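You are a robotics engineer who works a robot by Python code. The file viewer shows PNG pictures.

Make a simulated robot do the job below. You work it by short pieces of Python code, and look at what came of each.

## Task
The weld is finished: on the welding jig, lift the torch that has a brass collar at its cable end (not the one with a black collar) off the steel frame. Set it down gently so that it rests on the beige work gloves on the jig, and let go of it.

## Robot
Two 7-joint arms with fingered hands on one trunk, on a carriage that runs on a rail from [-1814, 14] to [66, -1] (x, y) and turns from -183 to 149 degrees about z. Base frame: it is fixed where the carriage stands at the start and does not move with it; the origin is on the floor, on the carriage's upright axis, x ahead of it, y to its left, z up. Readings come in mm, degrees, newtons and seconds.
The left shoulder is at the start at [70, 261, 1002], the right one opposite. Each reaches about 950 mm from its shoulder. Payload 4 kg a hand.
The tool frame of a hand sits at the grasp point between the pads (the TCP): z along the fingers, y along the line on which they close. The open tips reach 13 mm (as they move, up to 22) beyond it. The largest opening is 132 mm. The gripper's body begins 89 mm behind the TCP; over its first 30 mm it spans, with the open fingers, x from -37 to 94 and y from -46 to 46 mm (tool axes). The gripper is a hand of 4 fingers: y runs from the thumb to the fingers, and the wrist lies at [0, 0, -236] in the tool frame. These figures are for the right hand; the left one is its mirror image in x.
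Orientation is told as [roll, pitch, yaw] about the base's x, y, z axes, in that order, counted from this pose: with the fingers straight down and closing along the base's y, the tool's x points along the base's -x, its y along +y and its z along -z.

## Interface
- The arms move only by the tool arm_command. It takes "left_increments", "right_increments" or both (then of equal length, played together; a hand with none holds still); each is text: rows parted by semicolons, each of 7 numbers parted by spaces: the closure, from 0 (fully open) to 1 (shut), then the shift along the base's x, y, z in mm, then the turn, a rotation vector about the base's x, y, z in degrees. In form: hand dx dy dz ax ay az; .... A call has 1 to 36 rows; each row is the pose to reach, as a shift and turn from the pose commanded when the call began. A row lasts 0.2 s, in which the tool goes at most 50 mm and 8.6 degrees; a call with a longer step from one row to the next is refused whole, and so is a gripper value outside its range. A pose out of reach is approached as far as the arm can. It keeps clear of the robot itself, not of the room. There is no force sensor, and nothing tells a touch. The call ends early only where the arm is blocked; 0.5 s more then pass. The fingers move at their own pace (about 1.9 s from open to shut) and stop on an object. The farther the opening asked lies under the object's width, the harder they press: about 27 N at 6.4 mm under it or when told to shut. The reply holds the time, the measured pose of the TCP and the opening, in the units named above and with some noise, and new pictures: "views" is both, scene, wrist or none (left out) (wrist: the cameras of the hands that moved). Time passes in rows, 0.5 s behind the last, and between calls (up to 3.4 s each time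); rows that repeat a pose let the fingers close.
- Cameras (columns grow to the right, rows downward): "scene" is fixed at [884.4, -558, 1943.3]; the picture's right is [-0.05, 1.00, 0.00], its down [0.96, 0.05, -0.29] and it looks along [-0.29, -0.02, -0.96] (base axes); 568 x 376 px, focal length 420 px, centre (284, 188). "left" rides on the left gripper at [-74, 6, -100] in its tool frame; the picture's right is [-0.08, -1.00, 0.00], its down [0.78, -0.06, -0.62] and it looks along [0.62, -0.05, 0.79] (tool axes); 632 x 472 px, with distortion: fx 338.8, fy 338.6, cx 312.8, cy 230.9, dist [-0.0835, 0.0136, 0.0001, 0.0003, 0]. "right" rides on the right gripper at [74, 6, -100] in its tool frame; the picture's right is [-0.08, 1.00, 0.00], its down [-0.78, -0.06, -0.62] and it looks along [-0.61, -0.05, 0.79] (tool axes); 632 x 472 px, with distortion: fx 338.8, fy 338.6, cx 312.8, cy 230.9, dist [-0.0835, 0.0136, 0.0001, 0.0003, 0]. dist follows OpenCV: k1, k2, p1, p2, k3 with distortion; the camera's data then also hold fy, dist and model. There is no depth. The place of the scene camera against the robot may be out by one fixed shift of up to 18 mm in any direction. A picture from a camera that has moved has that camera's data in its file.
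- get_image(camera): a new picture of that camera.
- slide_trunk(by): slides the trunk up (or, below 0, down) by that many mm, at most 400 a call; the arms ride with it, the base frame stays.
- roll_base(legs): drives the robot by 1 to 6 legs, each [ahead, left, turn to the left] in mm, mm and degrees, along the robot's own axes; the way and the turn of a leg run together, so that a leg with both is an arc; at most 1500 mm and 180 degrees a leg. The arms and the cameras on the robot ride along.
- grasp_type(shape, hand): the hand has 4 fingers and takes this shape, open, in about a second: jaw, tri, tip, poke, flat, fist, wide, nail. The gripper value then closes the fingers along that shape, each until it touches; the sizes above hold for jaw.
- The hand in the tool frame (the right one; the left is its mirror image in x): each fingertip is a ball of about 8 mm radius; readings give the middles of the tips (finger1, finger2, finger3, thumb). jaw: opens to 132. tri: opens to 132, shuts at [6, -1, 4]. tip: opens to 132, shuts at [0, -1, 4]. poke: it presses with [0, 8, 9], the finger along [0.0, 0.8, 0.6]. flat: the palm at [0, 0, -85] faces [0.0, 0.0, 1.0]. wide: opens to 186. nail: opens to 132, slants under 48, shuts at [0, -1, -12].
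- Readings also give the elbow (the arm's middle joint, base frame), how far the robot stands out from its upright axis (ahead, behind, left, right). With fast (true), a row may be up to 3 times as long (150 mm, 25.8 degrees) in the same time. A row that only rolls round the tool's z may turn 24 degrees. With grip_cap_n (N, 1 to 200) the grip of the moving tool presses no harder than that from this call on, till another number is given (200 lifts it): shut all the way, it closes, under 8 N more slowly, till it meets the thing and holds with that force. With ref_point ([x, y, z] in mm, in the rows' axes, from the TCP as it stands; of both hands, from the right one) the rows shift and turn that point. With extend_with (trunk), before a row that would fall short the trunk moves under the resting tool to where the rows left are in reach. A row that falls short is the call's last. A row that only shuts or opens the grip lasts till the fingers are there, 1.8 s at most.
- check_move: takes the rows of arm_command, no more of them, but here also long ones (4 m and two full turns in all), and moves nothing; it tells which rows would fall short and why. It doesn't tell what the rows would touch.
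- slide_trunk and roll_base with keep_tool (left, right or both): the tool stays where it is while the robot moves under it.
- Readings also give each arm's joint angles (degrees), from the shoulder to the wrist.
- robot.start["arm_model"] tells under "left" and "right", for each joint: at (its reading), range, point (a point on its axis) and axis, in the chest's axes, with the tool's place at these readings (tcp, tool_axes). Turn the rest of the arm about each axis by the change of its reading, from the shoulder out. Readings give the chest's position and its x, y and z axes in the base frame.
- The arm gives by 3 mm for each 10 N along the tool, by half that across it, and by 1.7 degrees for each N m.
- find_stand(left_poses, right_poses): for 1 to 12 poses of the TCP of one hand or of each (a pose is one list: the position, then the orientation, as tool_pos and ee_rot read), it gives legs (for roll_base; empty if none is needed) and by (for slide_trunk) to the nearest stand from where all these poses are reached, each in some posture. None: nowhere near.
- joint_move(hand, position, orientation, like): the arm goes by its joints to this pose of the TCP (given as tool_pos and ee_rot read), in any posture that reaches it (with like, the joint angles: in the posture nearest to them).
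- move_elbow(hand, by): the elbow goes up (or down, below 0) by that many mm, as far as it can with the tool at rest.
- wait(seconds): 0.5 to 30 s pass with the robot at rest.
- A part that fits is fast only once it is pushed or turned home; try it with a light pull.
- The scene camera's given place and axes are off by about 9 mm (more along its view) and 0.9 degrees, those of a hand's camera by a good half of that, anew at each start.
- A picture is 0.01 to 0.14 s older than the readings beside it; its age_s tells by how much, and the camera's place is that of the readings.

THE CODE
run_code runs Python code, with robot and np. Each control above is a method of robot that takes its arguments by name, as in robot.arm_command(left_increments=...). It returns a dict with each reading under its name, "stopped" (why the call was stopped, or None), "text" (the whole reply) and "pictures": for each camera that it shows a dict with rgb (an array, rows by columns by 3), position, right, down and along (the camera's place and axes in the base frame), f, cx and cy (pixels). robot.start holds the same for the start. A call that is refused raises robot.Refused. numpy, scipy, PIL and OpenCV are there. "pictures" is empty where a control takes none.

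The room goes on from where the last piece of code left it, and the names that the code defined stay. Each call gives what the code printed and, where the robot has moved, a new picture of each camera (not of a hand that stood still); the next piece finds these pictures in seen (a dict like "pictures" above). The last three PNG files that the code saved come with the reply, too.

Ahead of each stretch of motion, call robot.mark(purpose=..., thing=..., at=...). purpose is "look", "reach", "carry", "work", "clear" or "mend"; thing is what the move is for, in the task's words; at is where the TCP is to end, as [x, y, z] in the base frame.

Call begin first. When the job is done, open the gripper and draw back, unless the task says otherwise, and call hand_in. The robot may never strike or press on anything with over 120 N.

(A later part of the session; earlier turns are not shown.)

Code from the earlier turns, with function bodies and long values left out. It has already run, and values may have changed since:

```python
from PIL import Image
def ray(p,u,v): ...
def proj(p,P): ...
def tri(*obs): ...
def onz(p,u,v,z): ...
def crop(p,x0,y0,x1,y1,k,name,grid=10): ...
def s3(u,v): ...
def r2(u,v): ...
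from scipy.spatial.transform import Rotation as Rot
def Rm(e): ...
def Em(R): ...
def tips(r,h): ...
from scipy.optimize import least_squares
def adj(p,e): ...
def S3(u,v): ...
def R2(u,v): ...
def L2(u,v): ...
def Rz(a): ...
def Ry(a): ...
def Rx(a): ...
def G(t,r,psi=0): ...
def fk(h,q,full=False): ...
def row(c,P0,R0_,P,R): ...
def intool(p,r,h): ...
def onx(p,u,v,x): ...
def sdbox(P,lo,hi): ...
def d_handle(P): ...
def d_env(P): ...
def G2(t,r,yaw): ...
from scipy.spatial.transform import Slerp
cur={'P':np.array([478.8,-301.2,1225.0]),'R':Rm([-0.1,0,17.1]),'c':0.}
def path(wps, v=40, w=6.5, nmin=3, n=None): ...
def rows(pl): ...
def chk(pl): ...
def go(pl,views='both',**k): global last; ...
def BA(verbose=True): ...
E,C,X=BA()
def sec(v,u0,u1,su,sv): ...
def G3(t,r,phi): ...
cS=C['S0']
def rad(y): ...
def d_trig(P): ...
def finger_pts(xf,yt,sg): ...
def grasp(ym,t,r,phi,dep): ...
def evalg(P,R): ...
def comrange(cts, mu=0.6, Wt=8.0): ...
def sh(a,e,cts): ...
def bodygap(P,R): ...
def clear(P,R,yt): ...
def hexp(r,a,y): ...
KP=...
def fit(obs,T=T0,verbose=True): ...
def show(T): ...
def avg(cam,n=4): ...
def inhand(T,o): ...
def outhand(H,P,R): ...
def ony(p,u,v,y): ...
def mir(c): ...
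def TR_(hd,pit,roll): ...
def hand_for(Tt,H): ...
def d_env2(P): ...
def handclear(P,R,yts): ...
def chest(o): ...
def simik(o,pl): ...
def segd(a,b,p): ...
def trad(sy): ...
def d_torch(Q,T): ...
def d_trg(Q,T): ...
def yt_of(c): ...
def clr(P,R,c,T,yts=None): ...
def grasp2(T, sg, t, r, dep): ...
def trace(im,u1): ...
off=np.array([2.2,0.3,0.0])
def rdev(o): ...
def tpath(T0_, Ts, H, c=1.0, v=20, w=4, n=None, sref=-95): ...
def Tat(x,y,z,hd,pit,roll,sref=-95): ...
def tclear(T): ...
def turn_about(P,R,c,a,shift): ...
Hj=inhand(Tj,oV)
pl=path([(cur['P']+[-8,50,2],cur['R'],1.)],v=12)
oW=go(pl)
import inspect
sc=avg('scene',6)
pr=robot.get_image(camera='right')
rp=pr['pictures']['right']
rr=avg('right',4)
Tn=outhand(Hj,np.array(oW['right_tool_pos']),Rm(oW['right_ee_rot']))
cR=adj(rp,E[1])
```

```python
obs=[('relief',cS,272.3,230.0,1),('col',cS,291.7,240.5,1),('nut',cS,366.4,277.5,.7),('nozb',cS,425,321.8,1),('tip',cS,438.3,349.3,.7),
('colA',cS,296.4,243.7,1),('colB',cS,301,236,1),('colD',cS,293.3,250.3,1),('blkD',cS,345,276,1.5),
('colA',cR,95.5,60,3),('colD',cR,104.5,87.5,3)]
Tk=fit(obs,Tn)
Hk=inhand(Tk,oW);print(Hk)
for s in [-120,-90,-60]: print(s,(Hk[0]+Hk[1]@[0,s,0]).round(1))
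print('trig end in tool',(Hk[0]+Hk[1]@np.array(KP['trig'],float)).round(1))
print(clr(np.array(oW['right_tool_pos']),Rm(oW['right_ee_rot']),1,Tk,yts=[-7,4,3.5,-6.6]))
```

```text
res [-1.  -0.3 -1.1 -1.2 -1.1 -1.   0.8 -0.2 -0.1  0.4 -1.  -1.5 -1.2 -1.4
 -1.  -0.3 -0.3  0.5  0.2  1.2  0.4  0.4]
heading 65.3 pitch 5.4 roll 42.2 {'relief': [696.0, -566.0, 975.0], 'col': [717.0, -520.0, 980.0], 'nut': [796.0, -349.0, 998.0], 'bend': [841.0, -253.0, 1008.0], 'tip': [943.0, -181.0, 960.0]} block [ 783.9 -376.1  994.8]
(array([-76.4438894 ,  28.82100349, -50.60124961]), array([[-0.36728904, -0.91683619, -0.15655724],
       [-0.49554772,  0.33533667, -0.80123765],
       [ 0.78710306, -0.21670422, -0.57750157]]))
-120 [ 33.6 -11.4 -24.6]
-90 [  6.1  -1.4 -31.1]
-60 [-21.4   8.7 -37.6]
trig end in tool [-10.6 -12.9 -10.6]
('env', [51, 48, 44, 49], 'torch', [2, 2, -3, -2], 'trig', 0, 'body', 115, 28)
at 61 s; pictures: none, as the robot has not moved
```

```python
import cv2
def rayof(c,u,v):
    K=np.array([[338.8,0,312.8],[0,338.6,230.9],[0,0,1]]);x=cv2.undistortPoints(np.array([[[u,v]]],float),K,np.array([-0.0835,0.0136,0.0001,0.0003,0]))[0,0]
    d=x[0]*np.array(c['right'])+x[1]*np.array(c['down'])+np.array(c['along']);return d/np.linalg.norm(d)
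def fit2(obs,sil,T,verbose=True,free=True):
    def f(x):
        R=Rot.from_rotvec(x[3:6],degrees=True).as_matrix()@T[1];p=T[0]+x[:3]
        r=[(proj(c,p+R@np.array(KP[k],float))[0]+(x[6:8] if c is cS else 0)-[u,v])/w for k,c,u,v,w in obs]
        for c,u,v,rad in sil:
            d=rayof(c,u,v);n=np.cross(d,R[:,1]);n/=np.linalg.norm(n)
            r.append([(abs(n@(p-c['position']))-rad)/0.4])
        r.append(x[6:8]/0.7)
        return np.concatenate(r)
    o=least_squares(f,np.zeros(8),loss='soft_l1');x=o.x
    R=Rot.from_rotvec(x[3:6],degrees=True).as_matrix()@T[1];p=T[0]+x[:3]
    if verbose: print('res',o.fun.round(1));show((p,R))
    return p,R
sil=[(cR,112,87,19),(cR,193,217,19),(cR,263,11,19),(cR,326,148,19),(cR,248,295,17.5),(cR,325,389,17.5),(cR,348,212,17.5),(cR,396,325,17.5)]
Tk=fit2(obs,sil,Tn)
Hk=inhand(Tk,oW);print(Hk)
for s in [-120,-90,-60]: print(s,(Hk[0]+Hk[1]@[0,s,0]).round(1))
print('trig end in tool',(Hk[0]+Hk[1]@np.array(KP['trig'],float)).round(1))
print(clr(np.array(oW['right_tool_pos']),Rm(oW['right_ee_rot']),1,Tk,yts=[-7,4,3.5,-6.6]))
from PIL import ImageDraw
def overlay(rgb,c,T,name,k=2):
    im=Image.fromarray(rgb).resize((rgb.shape[1]*k,rgb.shape[0]*k),Image.BICUBIC);d=ImageDraw.Draw(im)
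    for s,r in [(-155,19),(-118,19),(-108,17.5),(-53,17.5),(-24,15)]:
        for a in np.radians(np.arange(0,360,10)):
            u=proj(c,T[0]+T[1]@[r*np.cos(a),s,r*np.sin(a)])[0];d.ellipse([(u[0]+.5)*k-1.5,(u[1]+.5)*k-1.5,(u[0]+.5)*k+1.5,(u[1]+.5)*k+1.5],fill=(0,255,255))
    for kx in ['colA','colB','colD','colC','blkA','blkB','blkD','blkC']:
        u=proj(c,T[0]+T[1]@np.array(KP[kx],float))[0];d.ellipse([(u[0]+.5)*k-3,(u[1]+.5)*k-3,(u[0]+.5)*k+3,(u[1]+.5)*k+3],fill=(255,0,0));d.text(((u[0]+.5)*k+4,(u[1]+.5)*k),kx,fill=(255,255,0))
    im.save(name)
overlay(rr,cR,Tk,'a.png')
```

```text
res [-0.3  0.1 -0.4 -0.7 -0.  -0.2  1.  -0.  -0.5  0.2 -0.1 -0.9 -0.4 -0.9
 -0.1  0.3  0.2  0.8  0.   0.5  0.2 -0.3 -0.4  0.4 -0.   0.6  2.2 -7.
  0.3 -1.3  1.   1.6]
heading 65.5 pitch 4.4 roll 42.1 {'relief': [695.0, -567.0, 977.0], 'col': [716.0, -520.0, 981.0], 'nut': [795.0, -349.0, 995.0], 'bend': [839.0, -252.0, 1004.0], 'tip': [941.0, -181.0, 954.0]} block [ 782.3 -375.7  993.2]
(array([-75.71136478,  30.61611334, -49.07277647]), array([[-0.35833598, -0.91791563, -0.17037085],
       [-0.49952774,  0.34268125, -0.79563912],
       [ 0.78871247, -0.20000116, -0.58131934]]))
-120 [ 34.4 -10.5 -25.1]
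-90 [  6.9  -0.2 -31.1]
-60 [-20.6  10.1 -37.1]
trig end in tool [ -9.6 -11.8 -10.4]
('env', [51, 48, 44, 49], 'torch', [2, 0, -5, -1], 'trig', -1, 'body', 115, 29)
at 61 s; pictures: a.png
```

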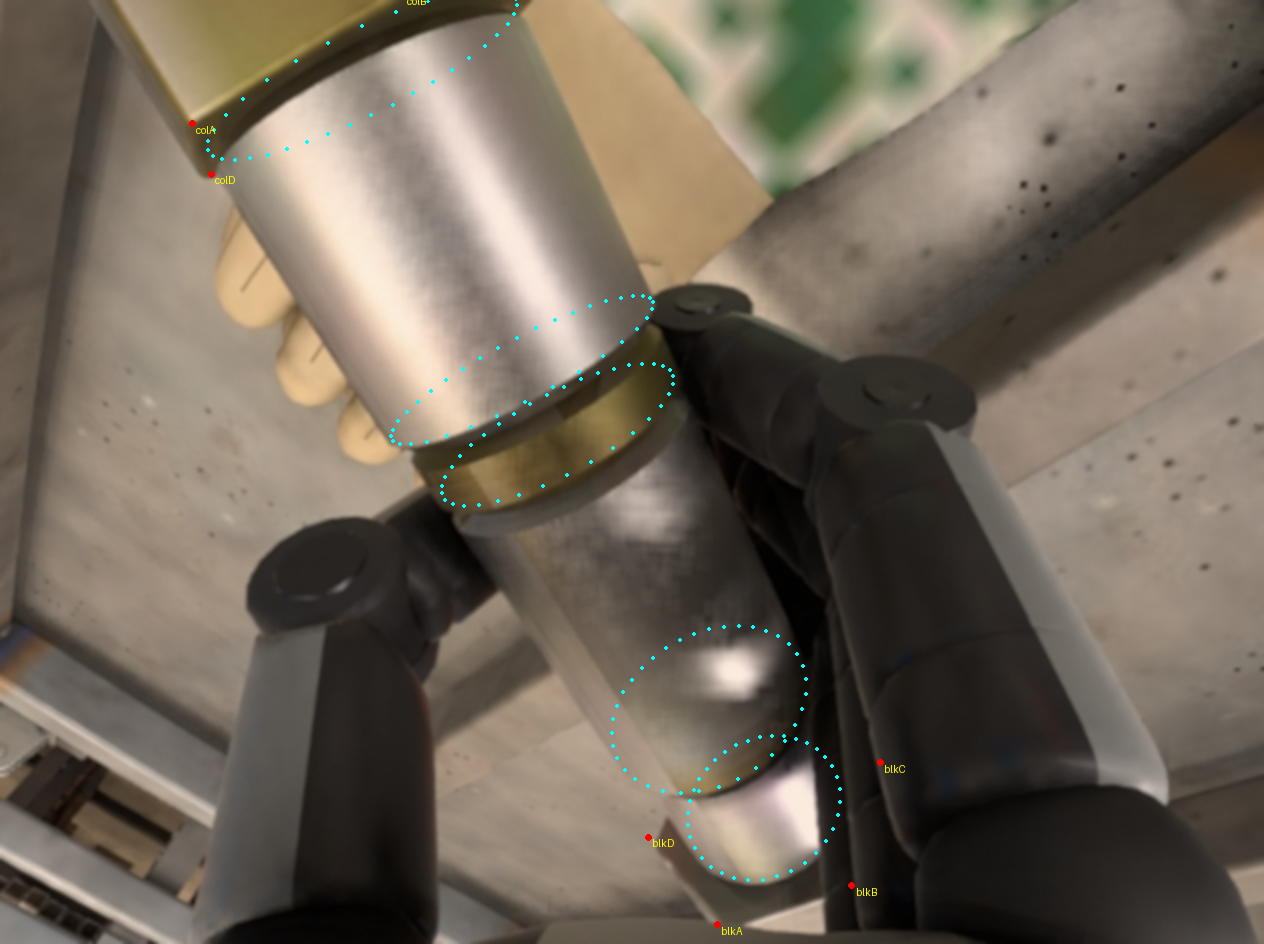

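```python
s0=robot.start['pictures']['scene']['rgb']
a=Image.fromarray(s0[150:290,0:300]).resize((1200,560),Image.BICUBIC)
g=(255*(sc[150:290,0:300]/255.)**0.6).astype(np.uint8)
b=Image.fromarray(g).resize((1200,560),Image.BICUBIC)
im=Image.new('RGB',(1200,1120));im.paste(a,(0,0));im.paste(b,(0,560));im.save('a.png')
rs=[robot.get_image(camera='right') for i in range(8)]
print(np.mean([r['right_tool_pos'] for r in rs],0)-cur['P'],np.mean([rdev(r) for r in rs],0),np.std([rdev(r) for r in rs],0))
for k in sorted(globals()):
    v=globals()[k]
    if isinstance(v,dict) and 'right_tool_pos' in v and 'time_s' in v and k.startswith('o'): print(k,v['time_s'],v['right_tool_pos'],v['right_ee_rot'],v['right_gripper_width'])
lp=robot.get_image(camera='left')['pictures']['left'];Image.fromarray(lp['rgb']).resize((1264,944)).save('b.png')
```

```text
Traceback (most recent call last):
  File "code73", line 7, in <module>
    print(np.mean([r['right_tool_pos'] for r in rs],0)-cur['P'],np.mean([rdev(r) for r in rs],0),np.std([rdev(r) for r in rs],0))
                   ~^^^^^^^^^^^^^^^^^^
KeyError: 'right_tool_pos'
at 61 s; pictures: a.png
```

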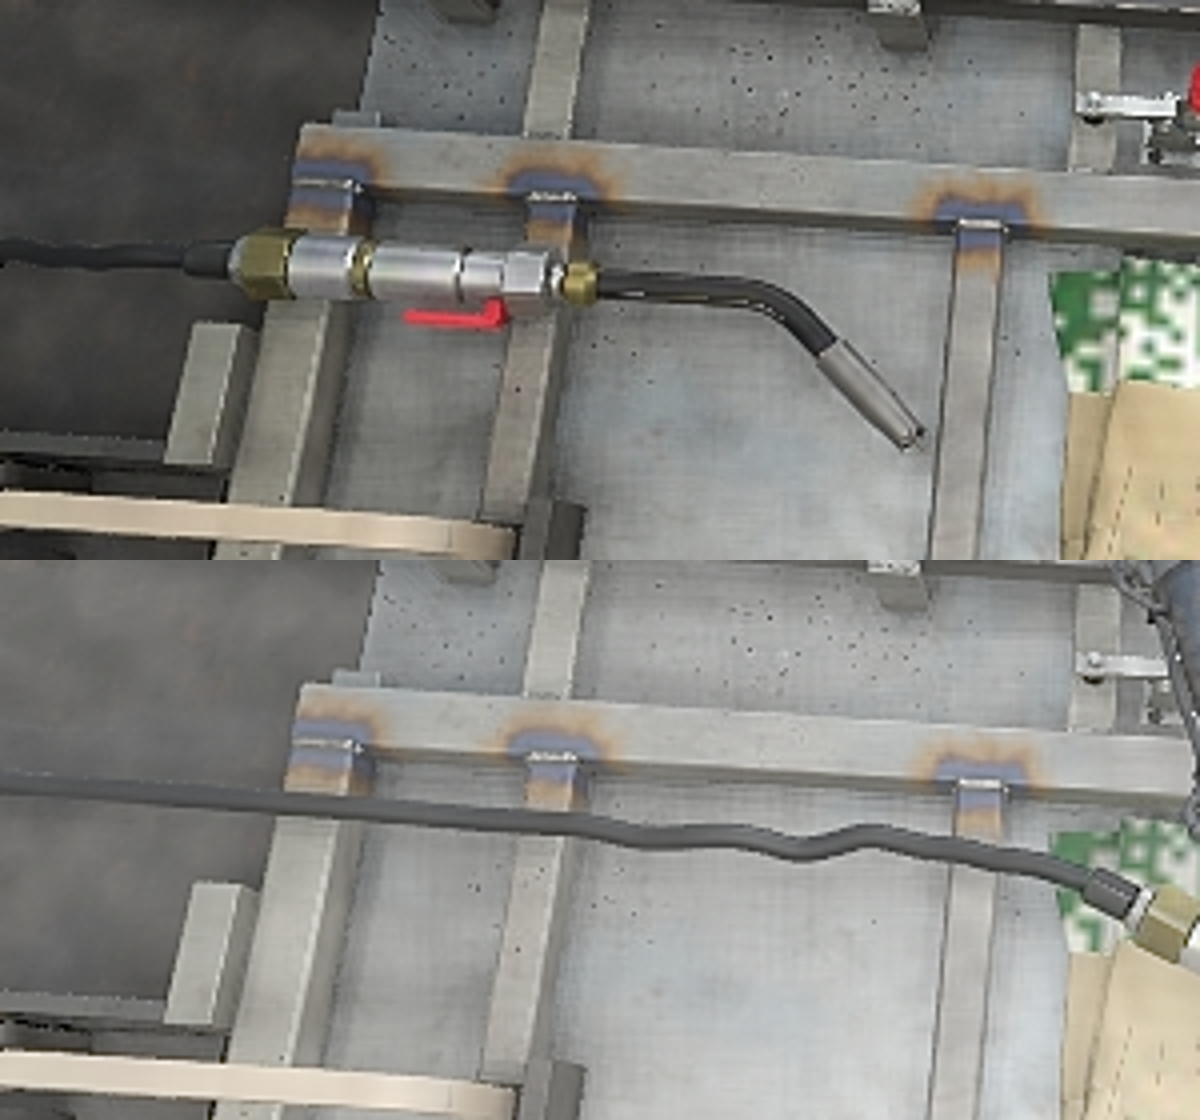

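```python
T0c=outhand(Hk,cur['P'],cur['R']);show(T0c)
def Trel(x,y,z,hd,pit,roll): return Tat(x,y,z,hd,pit,roll,sref=-222)
Tp1=(T0c[0]+[0,35,3],T0c[1])
pl1,tt1=tpath(T0c,[Tp1],Hk,v=12,w=4,n=6)
sv=dict(cur);cur['P'],cur['R']=pl1[-1][0],pl1[-1][1]
Ts=[Trel(684,-556,983,56,3.5,41),Trel(668,-568,984,42,3,39),Trel(656,-574,978,31,2.5,38),Trel(648,-578,960,21,2,37)]
pl2,tt2=tpath(Tp1,Ts,Hk,v=14,w=3.5);cur.update(sv)
pl=pl1+pl2;tt=tt1+tt2
for (P,R,c),T in zip(pl,tt):
    y=T[1][:,1];print(P.round(0),Em(R).round(0),'hd',round(np.degrees(np.arctan2(y[1],y[0]))),'rel',(T[0]+T[1]@[0,-222,0]).round(0),'tip',(T[0]+T[1]@np.array(KP['tip'])).round(0),tclear(T),handclear(P,R,[8,8,8,8]))
chk(pl);
```

```text
heading 64.5 pitch 4.6 roll 42.0 {'relief': [691.0, -563.0, 978.0], 'col': [713.0, -517.0, 982.0], 'nut': [794.0, -347.0, 997.0], 'bend': [840.0, -251.0, 1006.0], 'tip': [943.0, -181.0, 957.0]} block [ 781.2 -373.3  995. ]
[ 756. -442.  958.] [-13.   2.  42.] hd 64 rel [ 691. -559.  978.] tip [ 943. -178.  958.] (53, 16) ([51, 50, 41, 56], 117)
[ 756. -436.  959.] [-13.   2.  42.] hd 64 rel [ 691. -553.  979.] tip [ 943. -172.  958.] (54, 16) ([52, 49, 38, 56], 118)
[ 756. -428.  960.] [-13.   2.  42.] hd 64 rel [ 691. -545.  979.] tip [ 943. -164.  959.] (54, 16) ([52, 44, 34, 55], 118)
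[ 756. -420.  960.] [-13.   2.  42.] hd 64 rel [ 691. -537.  980.] tip [ 943. -156.  960.] (55, 16) ([50, 39, 31, 50], 119)
[ 756. -413.  961.] [-13.   2.  42.] hd 64 rel [ 691. -531.  981.] tip [ 943. -149.  960.] (56, 16) ([46, 36, 30, 47], 120)
[ 756. -410.  961.] [-13.   2.  42.] hd 64 rel [ 691. -528.  981.] tip [ 943. -146.  960.] (55, 15) ([44, 35, 30, 45], 120)
[ 758. -417.  961.] [-13.   2.  41.] hd 63 rel [ 690. -533.  981.] tip [ 950. -156.  959.] (56, 16) ([48, 38, 31, 49], 120)
[ 761. -429.  961.] [-14.   3.  39.] hd 61 rel [ 688. -542.  982.] tip [ 964. -177.  958.] (55, 16) ([54, 45, 36, 57], 119)
[ 765. -442.  961.] [-14.   3.  36.] hd 58 rel [ 686. -551.  982.] tip [ 980. -201.  956.] (56, 16) ([54, 52, 44, 58], 118)
[ 767. -454.  961.] [-15.   3.  32.] hd 55 rel [ 683. -558.  983.] tip [ 996. -225.  954.] (57, 4) ([54, 52, 51, 58], 117)
[ 769. -463.  961.] [-15.   3.  29.] hd 52 rel [ 679. -562.  983.] tip [1011. -248.  954.] (58, 5) ([53, 52, 51, 58], 117)
[ 771. -471.  961.] [-16.   3.  26.] hd 48 rel [ 675. -564.  984.] tip [1025. -270.  954.] (59, 5) ([53, 52, 51, 58], 117)
[ 773. -479.  961.] [-16.   3.  22.] hd 45 rel [ 671. -566.  984.] tip [1038. -293.  954.] (61, 5) ([53, 52, 51, 59], 118)
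[ 774. -487.  961.] [-17.   3.  19.] hd 42 rel [ 668. -568.  984.] tip [1050. -317.  954.] (48, 13) ([53, 52, 51, 59], 119)
[ 775. -495.  960.] [-17.   3.  16.] hd 38 rel [ 664. -570.  983.] tip [1060. -342.  952.] (31, 13) ([52, 51, 50, 58], 120)
[ 775. -504.  957.] [-17.   3.  12.] hd 35 rel [ 660. -572.  981.] tip [1069. -368.  949.] (24, 13) ([50, 49, 48, 55], 120)
[ 776. -513.  954.] [-18.   3.   9.] hd 32 rel [ 657. -574.  979.] tip [1077. -394.  946.] (21, 13) ([47, 46, 45, 53], 120)
[ 776. -521.  950.] [-18.   3.   6.] hd 28 rel [ 654. -575.  975.] tip [1083. -420.  941.] (32, 13) ([43, 42, 41, 49], 121)
[ 776. -530.  944.] [-18.   3.   2.] hd 25 rel [ 651. -577.  969.] tip [1089. -447.  934.] (49, 0) ([37, 36, 34, 42], 119)
[ 776. -537.  938.] [-19.   3.  -1.] hd 22 rel [ 649. -578.  963.] tip [1092. -469.  928.] (43, 0) ([31, 29, 28, 36], 112)
[ 776. -541.  935.] [-19.   3.  -2.] hd 21 rel [ 648. -578.  960.] tip [1094. -480.  924.] (40, 0) ([27, 26, 25, 33], 109)
21 every row is in reach
right fingertips at the last pose, as now bent (base frame): [[755.0, -546.0, 940.0], [778.0, -537.0, 929.0], [801.0, -540.0, 929.0], [778.0, -548.0, 935.0]]
at 61 s; pictures: scene
```

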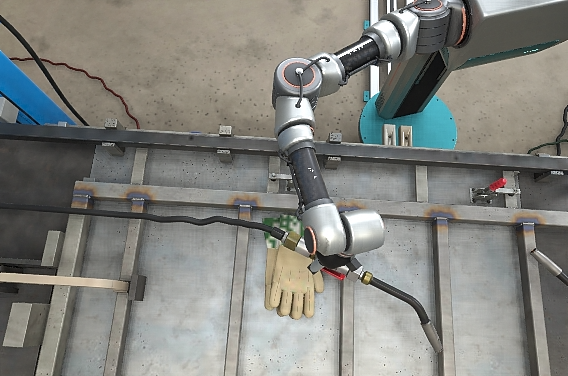

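```python
sv=dict(cur);cur['P'],cur['R']=pl1[-1][0],pl1[-1][1]
Ts=[Trel(684,-556,985,56,3.5,41),Trel(668,-568,988,42,3.2,39),Trel(656,-574,984,31,3,38),Trel(648,-578,964,21,2.5,37)]
pl2,tt2=tpath(Tp1,Ts,Hk,v=14,w=3.5);cur.update(sv)
pl=pl1+pl2
robot.mark(purpose="carry",thing="torch with the brass collar",at=[float(x) for x in pl[-1][0].round(0)])
oX=go(pl);print(rdev(oX),np.array(oX['right_tool_pos'])-cur['P'])
Tx=outhand(Hk,np.array(oX['right_tool_pos']),Rm(oX['right_ee_rot']));show(Tx)
sc=avg('scene',5);rp=robot.get_image(camera='right')['pictures']['right'];rr=avg('right',3);cR=adj(rp,E[1])
crop(sc,180,170,400,376,5,'a.png',grid=20);overlay(rr,cR,Tx,'b.png')
```

```text
stopped None
time_s 65.7
right_tool_pos [779.0, -539.4, 939.7]
right_ee_rot [-19.1, 2.7, -0.9]
right_gripper_width 0.0
right_fingertips [[22.6, -6.6, -1.1], [0.4, 5.7, 4.3], [-23.1, 1.9, 4.2], [0.3, -7.6, 1.0]]
right_joint angles [113.0, 67.0, -113.3, 52.9, -101.0, 96.8, 89.9]
right_elbow [460.9, -497.6, 1158.8]
chest position [64.4, -0.8, 1103.1]
cmd [ 776.5 -540.6  940. ] [-18.6   2.3  -1.9]
[-0.44  0.45  1.01] [ 2.47833379  1.24768245 -0.29529355]
heading 22.0 pitch 1.9 roll 36.8 {'relief': [651.0, -579.0, 965.0], 'col': [699.0, -560.0, 967.0], 'nut': [874.0, -489.0, 973.0], 'bend': [973.0, -449.0, 977.0], 'tip': [1096.0, -473.0, 929.0]} block [ 846.4 -499.9  972.1]
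at 66 s; pictures: scene, right, a.png, b.png
```

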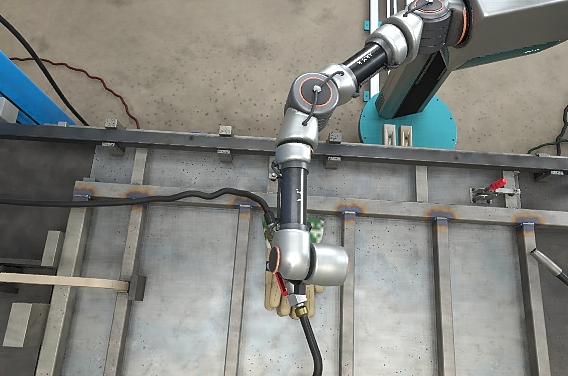

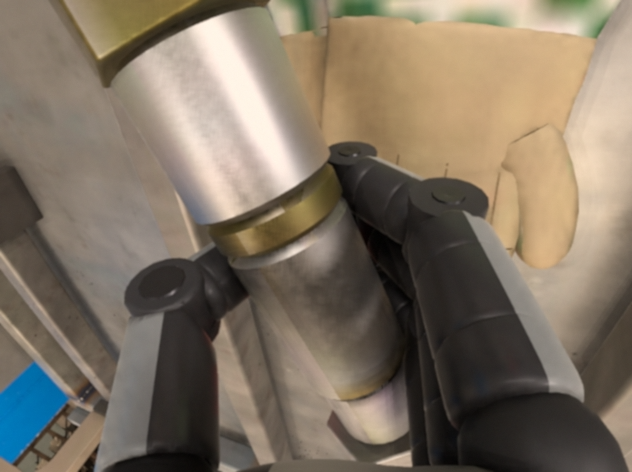

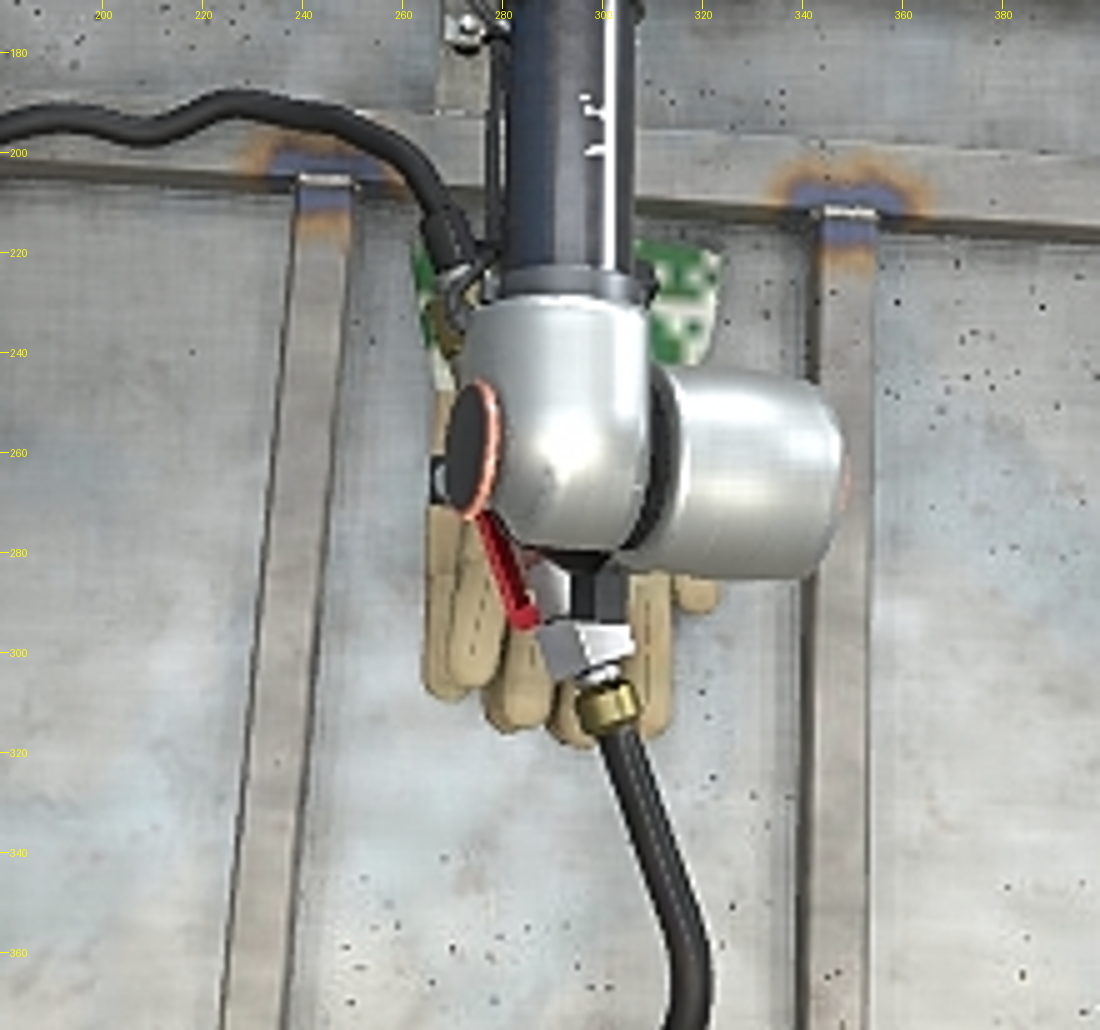

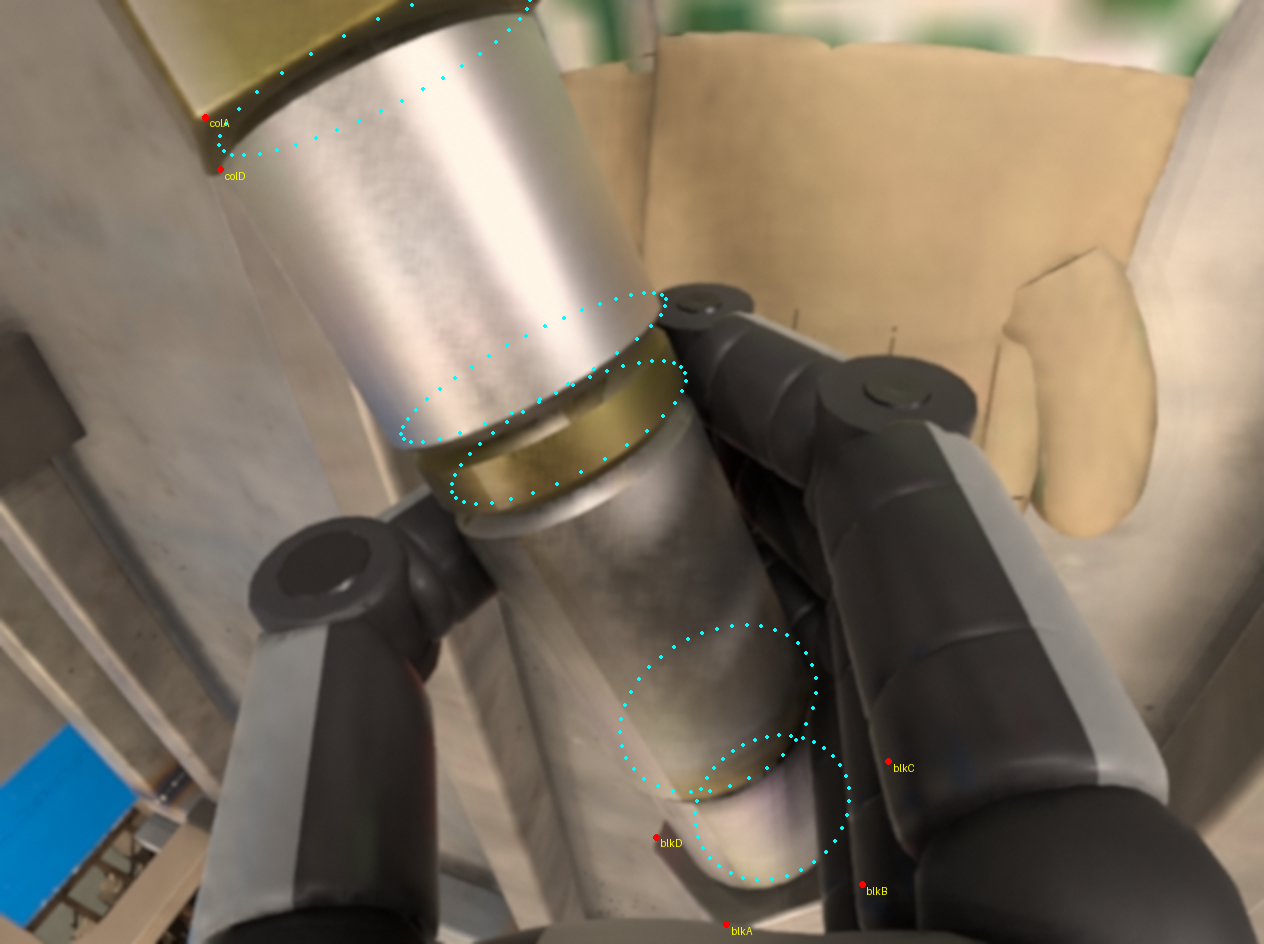

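```python
L=[]
for k in sorted(globals()):
    v=globals()[k]
    if isinstance(v,dict) and 'right_tool_pos' in v and 'time_s' in v and k.startswith('o'):
        L.append((v['time_s'],k,v))
L.sort(key=lambda x:x[0])
for t,k,v in L: print(k,t,v['right_tool_pos'],v['right_ee_rot'],v['right_gripper_width'],list(v['pictures']))
sel=[x for x in L if 'scene' in x[2]['pictures']][-8:]
im=Image.new('RGB',(1360,8*200))
for i,(t,k,v) in enumerate(sel):
    y0=195 if i<len(sel)-1 else 180
    g=(255*(v['pictures']['scene']['rgb'][y0:y0+50,0:340]/255.)**0.7).astype(np.uint8)
    b=Image.fromarray(g).resize((1360,200),Image.BICUBIC);ImageDraw.Draw(b).text((5,5),k+' %.0f'%t,fill=(255,255,0));im.paste(b,(0,200*i))
im.save('a.png')
```

```text
oA 7.4 [615.5, -701.8, 1110.0] [-23.8, 15.5, 68.2] 118.7 ['scene', 'right']
oB 9.5 [651.5, -915.3, 1027.4] [-37.5, 35.3, 66.1] 80.5 ['scene', 'right']
oC 11.0 [658.5, -959.0, 969.6] [-37.0, 33.7, 67.0] 50.7 ['scene', 'right']
oD 12.1 [674.9, -970.8, 943.4] [-37.2, 34.1, 66.9] 52.6 ['scene', 'right']
oE 15.0 [674.7, -970.0, 942.8] [-37.2, 34.0, 66.9] 27.3 ['scene', 'right']
oF 16.7 [675.3, -965.4, 968.4] [-37.1, 34.0, 67.1] 11.5 ['scene', 'right']
oG 22.3 [682.8, -974.8, 966.0] [-42.2, 42.4, 69.8] 47.4 ['scene', 'right']
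oH 23.7 [702.5, -980.8, 932.6] [-42.2, 42.4, 69.8] 47.4 ['scene', 'right']
oI 25.0 [702.9, -981.1, 932.7] [-42.2, 42.4, 69.8] 30.6 ['scene', 'right']
oJ 26.4 [701.5, -981.0, 943.7] [-42.0, 42.5, 69.7] 25.7 ['scene', 'right']
oK 29.5 [717.1, -813.9, 1002.0] [-42.1, 42.6, 57.7] 23.3 ['scene', 'right']
oL 32.4 [716.2, -671.7, 995.6] [-42.3, 42.7, 57.6] 22.7 ['scene', 'right']
oM 35.4 [710.6, -550.4, 949.4] [-54.5, 48.0, 51.0] 22.8 ['scene', 'right']
oN 38.4 [711.6, -549.2, 934.4] [-54.5, 48.1, 50.7] 22.6 ['scene', 'right']
oO 40.7 [692.4, -545.1, 960.8] [-55.1, 48.4, 50.4] 58.3 ['scene', 'right']
oP 43.9 [712.0, -581.4, 965.5] [25.0, 4.0, 92.3] 57.0 ['scene', 'right']
oQ 45.2 [691.9, -579.1, 928.1] [25.0, 4.2, 92.3] 53.0 ['scene', 'right']
oR 47.7 [691.3, -578.3, 926.7] [25.1, 4.2, 92.1] 12.2 ['scene', 'right']
oS 50.3 [710.3, -567.7, 937.3] [-11.2, 2.8, 88.2] 7.1 ['scene', 'right']
oT 53.0 [750.7, -510.8, 943.6] [-13.0, 2.6, 52.8] 2.2 ['scene', 'right']
oU 56.7 [751.6, -458.7, 951.0] [-13.1, 2.5, 52.8] 1.6 ['scene', 'right']
oV 59.0 [765.6, -495.6, 955.0] [-13.3, 2.7, 42.5] 0.2 ['scene', 'right']
oW 60.9 [758.6, -448.1, 956.6] [-13.2, 2.5, 43.1] 0.0 ['scene', 'right']
oX 65.7 [779.0, -539.4, 939.7] [-19.1, 2.7, -0.9] 0.0 ['scene', 'right']
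at 66 s; pictures: a.png
```

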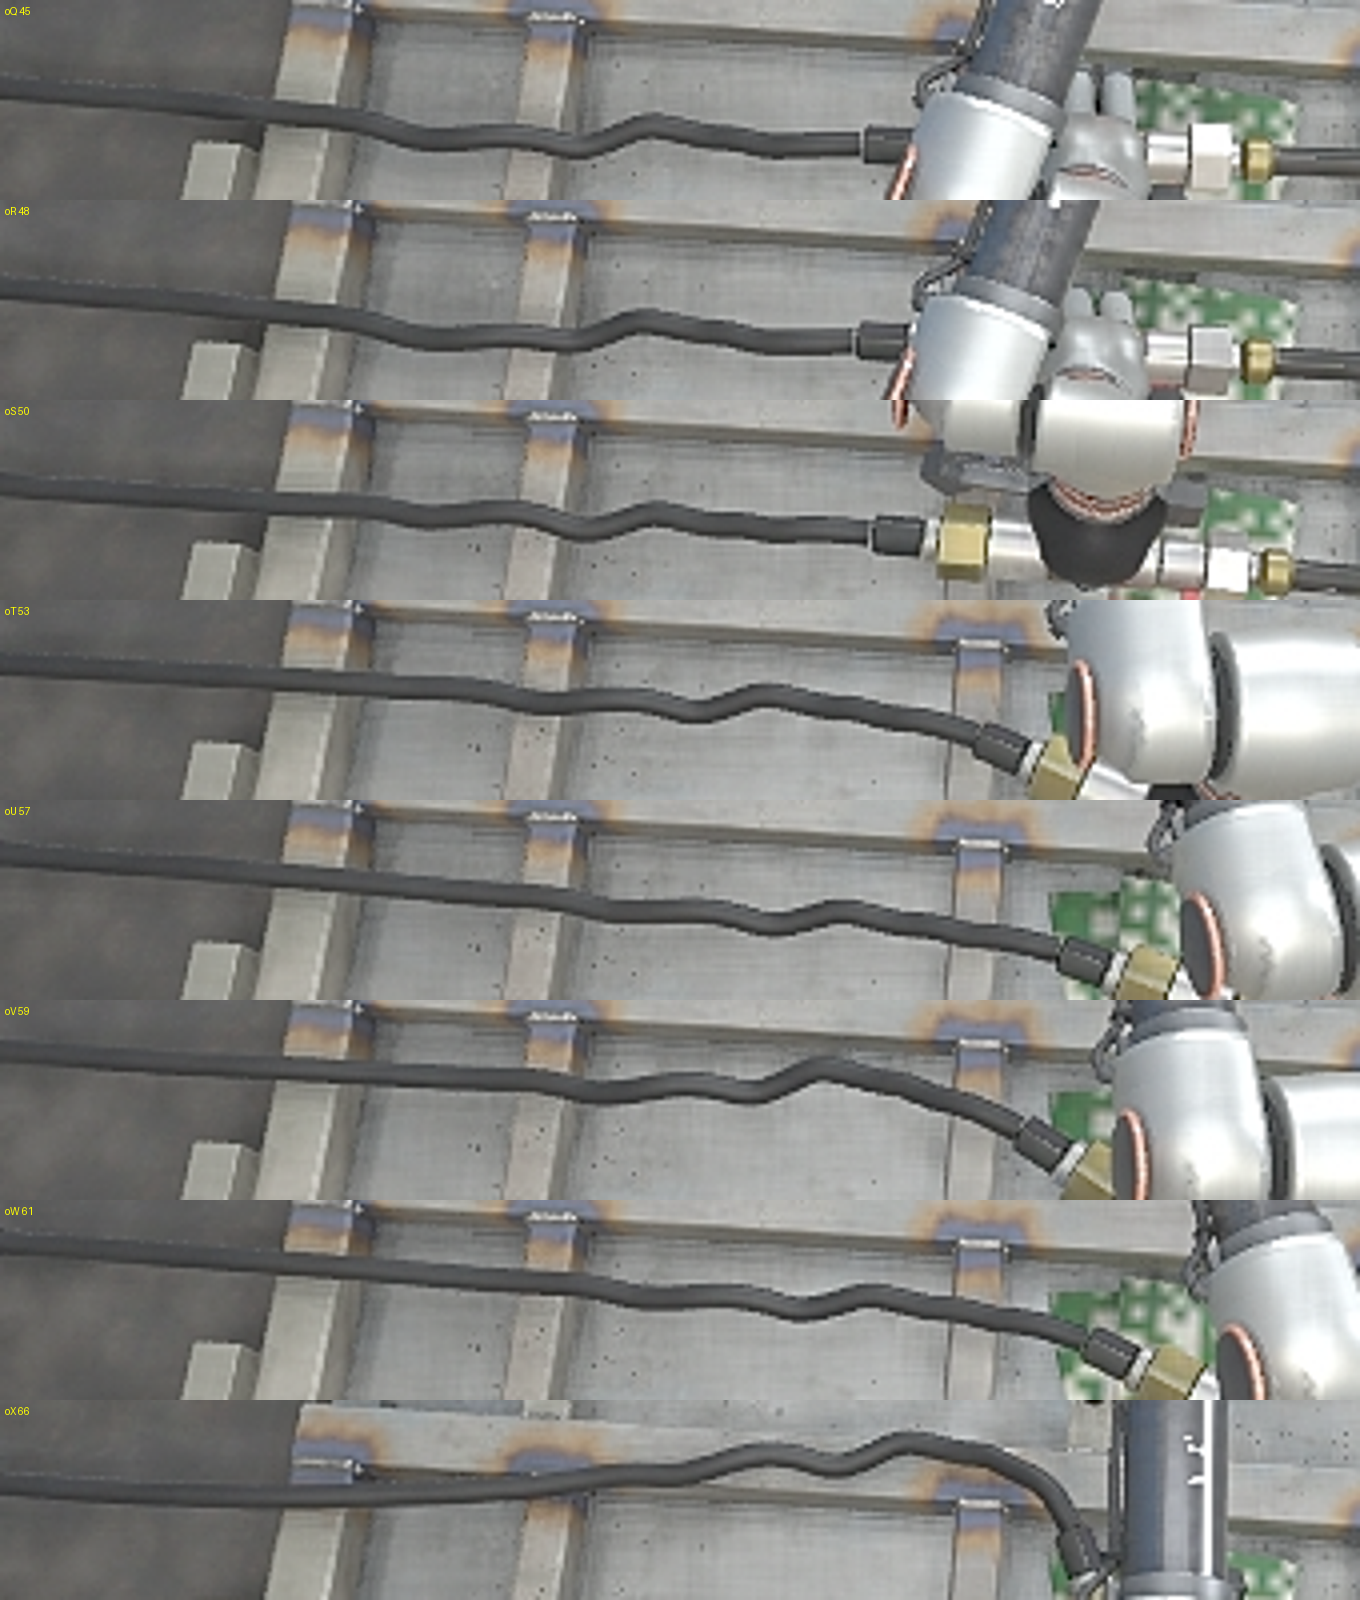

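```python
obs=[('relief',cS,267.3,212.3,1.2),('nut',cS,300.9,309.8,.6),('blkA',cS,295,293.3,1.5),('colA',cR,99.5,58.5,3),('colD',cR,106,87,3)]
sil=[(cR,113,87,19),(cR,194,217,19),(cR,269,11,19),(cR,328,148,19),(cR,249,295,17.5),(cR,349,212,17.5),(cR,397,325,17.5)]
Tl=fit2(obs,sil,Tx)
Hl=inhand(Tl,oX)
for s in [-120,-90,-60]: print(s,(Hl[0]+Hl[1]@[0,s,0]).round(1),(Hk[0]+Hk[1]@[0,s,0]).round(1))
print(np.degrees(Rot.from_matrix(Hl[1]@Hk[1].T).as_rotvec()).round(1))
for nm,(u,v) in dict(Wtrough=(200,222.3),Xtrough=(208.7,196.5),Wcrest2=(182.5,218.5),Xcrest2=(191.2,193.3),Utrough=(193.7,226),Vtrough=(189.2,218),Ucrest2=(175,222),Vcrest2=(173,215.7)).items():
    print(nm,[np.round(onz(cS,u,v,z),0).tolist() for z in (925,950)])
crop(sc,140,170,300,240,8,'a.png',grid=10)
```

```text
res [ 0.2 -0.3  0.2  0.6 -0.6 -1.5  0.1  0.  -0.1 -0.1  0.2 -0.4  0.1  0.
  0.2 -0.  -0.1 -0.1 -0. ]
heading 21.7 pitch 2.9 roll 35.3 {'relief': [652.0, -578.0, 965.0], 'col': [699.0, -559.0, 967.0], 'nut': [875.0, -490.0, 977.0], 'bend': [974.0, -450.0, 982.0], 'tip': [1098.0, -476.0, 938.0]} block [ 847.1 -500.6  975.5]
-120 [ 33.9 -11.1 -26.6] [ 34.4 -10.5 -25.1]
-90 [  6.4  -1.1 -33. ] [  6.9  -0.2 -31.1]
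-60 [-21.2   8.8 -39.5] [-20.6  10.1 -37.1]
[ 1.  -1.2  0.9]
Wtrough [[678.0, -745.0, 925.0], [683.0, -740.0, 950.0]]
Xtrough [[610.0, -730.0, 925.0], [617.0, -726.0, 950.0]]
Wcrest2 [[670.0, -789.0, 925.0], [676.0, -783.0, 950.0]]
Xcrest2 [[604.0, -775.0, 925.0], [611.0, -769.0, 950.0]]
Utrough [[688.0, -759.0, 925.0], [692.0, -754.0, 950.0]]
Vtrough [[668.0, -773.0, 925.0], [673.0, -767.0, 950.0]]
Ucrest2 [[680.0, -806.0, 925.0], [685.0, -800.0, 950.0]]
Vcrest2 [[664.0, -813.0, 925.0], [670.0, -807.0, 950.0]]
at 66 s; pictures: a.png
```

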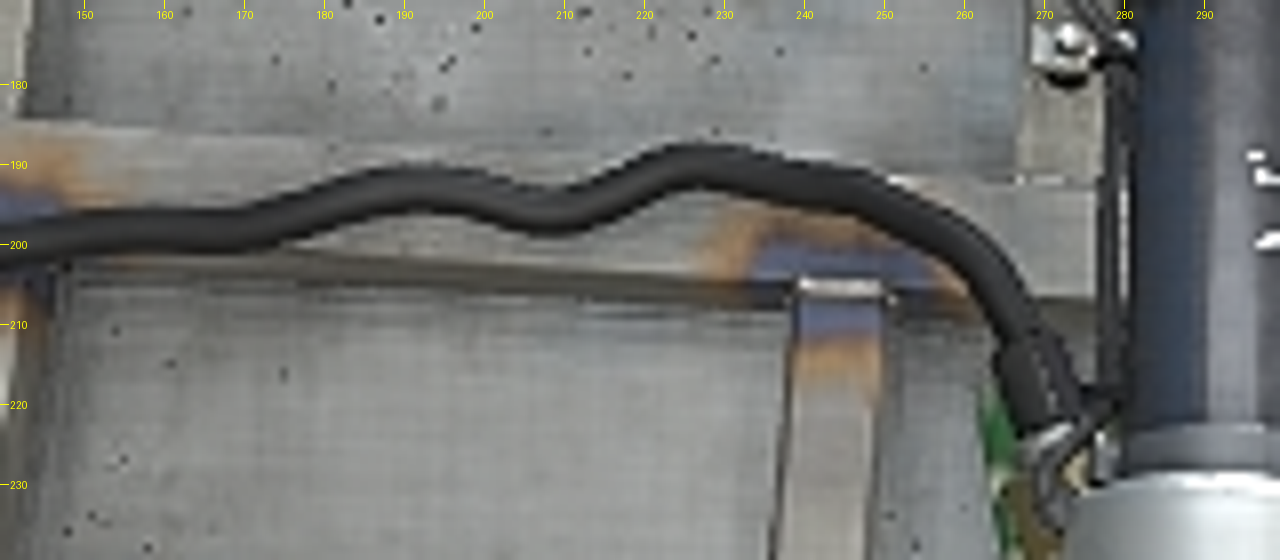

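```python
Hm=(0.5*(Hl[0]+Hk[0]),Slerp([0,1],Rot.from_matrix([Hl[1],Hk[1]]))(0.5).as_matrix())
T0c=outhand(Hm,cur['P'],cur['R']);show(T0c)
Th=Trel(652-2.2,-584-0.3,942,24,0.6,37)
pl,tt=tpath(T0c,[Th],Hm,v=8,w=2,n=7)
for (P,R,c),T in zip(pl,tt):
    print(P.round(1),Em(R).round(1),'tip',(T[0]+T[1]@np.array(KP['tip'])).round(0),tclear(T),handclear(P+off,R,[8,8,8,8]))
show(tt[-1]);chk(pl)
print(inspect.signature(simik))
```

```text
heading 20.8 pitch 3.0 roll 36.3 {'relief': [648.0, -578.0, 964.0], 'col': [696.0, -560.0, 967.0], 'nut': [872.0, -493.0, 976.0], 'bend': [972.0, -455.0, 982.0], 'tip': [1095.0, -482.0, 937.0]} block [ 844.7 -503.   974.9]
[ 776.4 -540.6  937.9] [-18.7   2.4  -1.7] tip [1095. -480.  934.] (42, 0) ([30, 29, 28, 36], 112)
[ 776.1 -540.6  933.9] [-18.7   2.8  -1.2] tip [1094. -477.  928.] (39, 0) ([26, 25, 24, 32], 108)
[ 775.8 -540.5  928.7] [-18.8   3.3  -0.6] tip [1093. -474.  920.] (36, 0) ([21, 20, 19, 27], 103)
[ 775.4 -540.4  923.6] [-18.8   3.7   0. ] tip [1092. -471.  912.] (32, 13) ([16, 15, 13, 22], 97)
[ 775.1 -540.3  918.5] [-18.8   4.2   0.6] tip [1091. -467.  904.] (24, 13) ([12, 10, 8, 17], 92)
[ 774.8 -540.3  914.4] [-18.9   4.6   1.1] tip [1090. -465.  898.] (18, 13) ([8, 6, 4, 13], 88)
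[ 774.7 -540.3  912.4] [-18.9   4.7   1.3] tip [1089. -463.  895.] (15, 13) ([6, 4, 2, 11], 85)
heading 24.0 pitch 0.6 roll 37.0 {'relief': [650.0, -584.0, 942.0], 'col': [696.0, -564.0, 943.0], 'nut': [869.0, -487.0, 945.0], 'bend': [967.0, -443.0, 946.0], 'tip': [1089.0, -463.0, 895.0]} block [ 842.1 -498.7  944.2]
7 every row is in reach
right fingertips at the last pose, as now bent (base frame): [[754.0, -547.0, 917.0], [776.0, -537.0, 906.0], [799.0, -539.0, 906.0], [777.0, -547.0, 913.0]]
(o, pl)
at 66 s; pictures: scene
```

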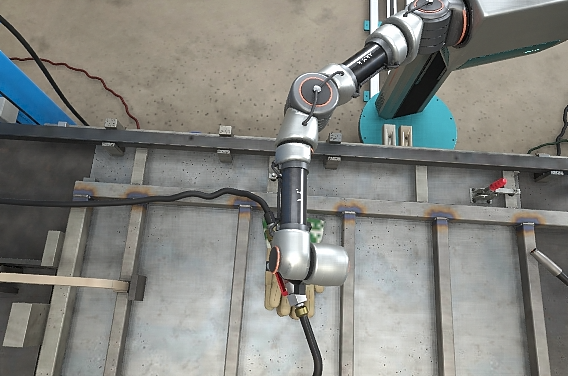

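```python
Th=Trel(653-2.2,-591-0.3,942,25,0.6,37)
pl,tt=tpath(T0c,[Th],Hm,v=8,w=2,n=7)
robot.mark(purpose="carry",thing="torch with the brass collar",at=[float(x) for x in pl[-1][0].round(0)])
oY=go(pl);print(rdev(oY),np.array(oY['right_tool_pos'])-cur['P'])
Ty=outhand(Hm,np.array(oY['right_tool_pos']),Rm(oY['right_ee_rot']));show(Ty);print(tips(oY,'right').round(1))
sc=avg('scene',5);rp=robot.get_image(camera='right')['pictures']['right'];rr=avg('right',3);cR=adj(rp,E[1])
crop(sc,140,170,300,240,8,'a.png',grid=10);overlay(rr,cR,Ty,'b.png');crop(sc,220,190,370,376,6,'c.png',grid=10)
```

```text
stopped None
time_s 67.6
right_tool_pos [777.1, -545.6, 911.0]
right_ee_rot [-19.4, 5.1, 2.9]
right_gripper_width 0.0
right_fingertips [[22.6, -6.6, -1.1], [0.4, 5.7, 4.3], [-22.8, 1.8, 2.9], [0.3, -7.6, 1.0]]
right_joint angles [109.6, 67.1, -113.6, 52.4, -100.4, 94.4, 86.2]
right_elbow [460.7, -501.3, 1150.0]
chest position [64.2, -0.9, 1103.1]
cmd [ 774.9 -545.1  912.4] [-18.9   4.7   2.3]
[-0.53  0.33  0.64] [ 2.19604548 -0.51059248 -1.38537009]
heading 25.6 pitch 0.1 roll 36.7 {'relief': [654.0, -593.0, 942.0], 'col': [700.0, -571.0, 942.0], 'nut': [870.0, -489.0, 942.0], 'bend': [967.0, -443.0, 942.0], 'tip': [1089.0, -460.0, 891.0]} block [ 843.5 -501.8  942. ]
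[[ 755.2 -552.6  916.2]
 [ 776.  -541.7  905.1]
 [ 799.4 -543.7  905.7]
 [ 777.3 -553.1  912.6]]
at 68 s; pictures: scene, right, a.png, b.png, c.png
```

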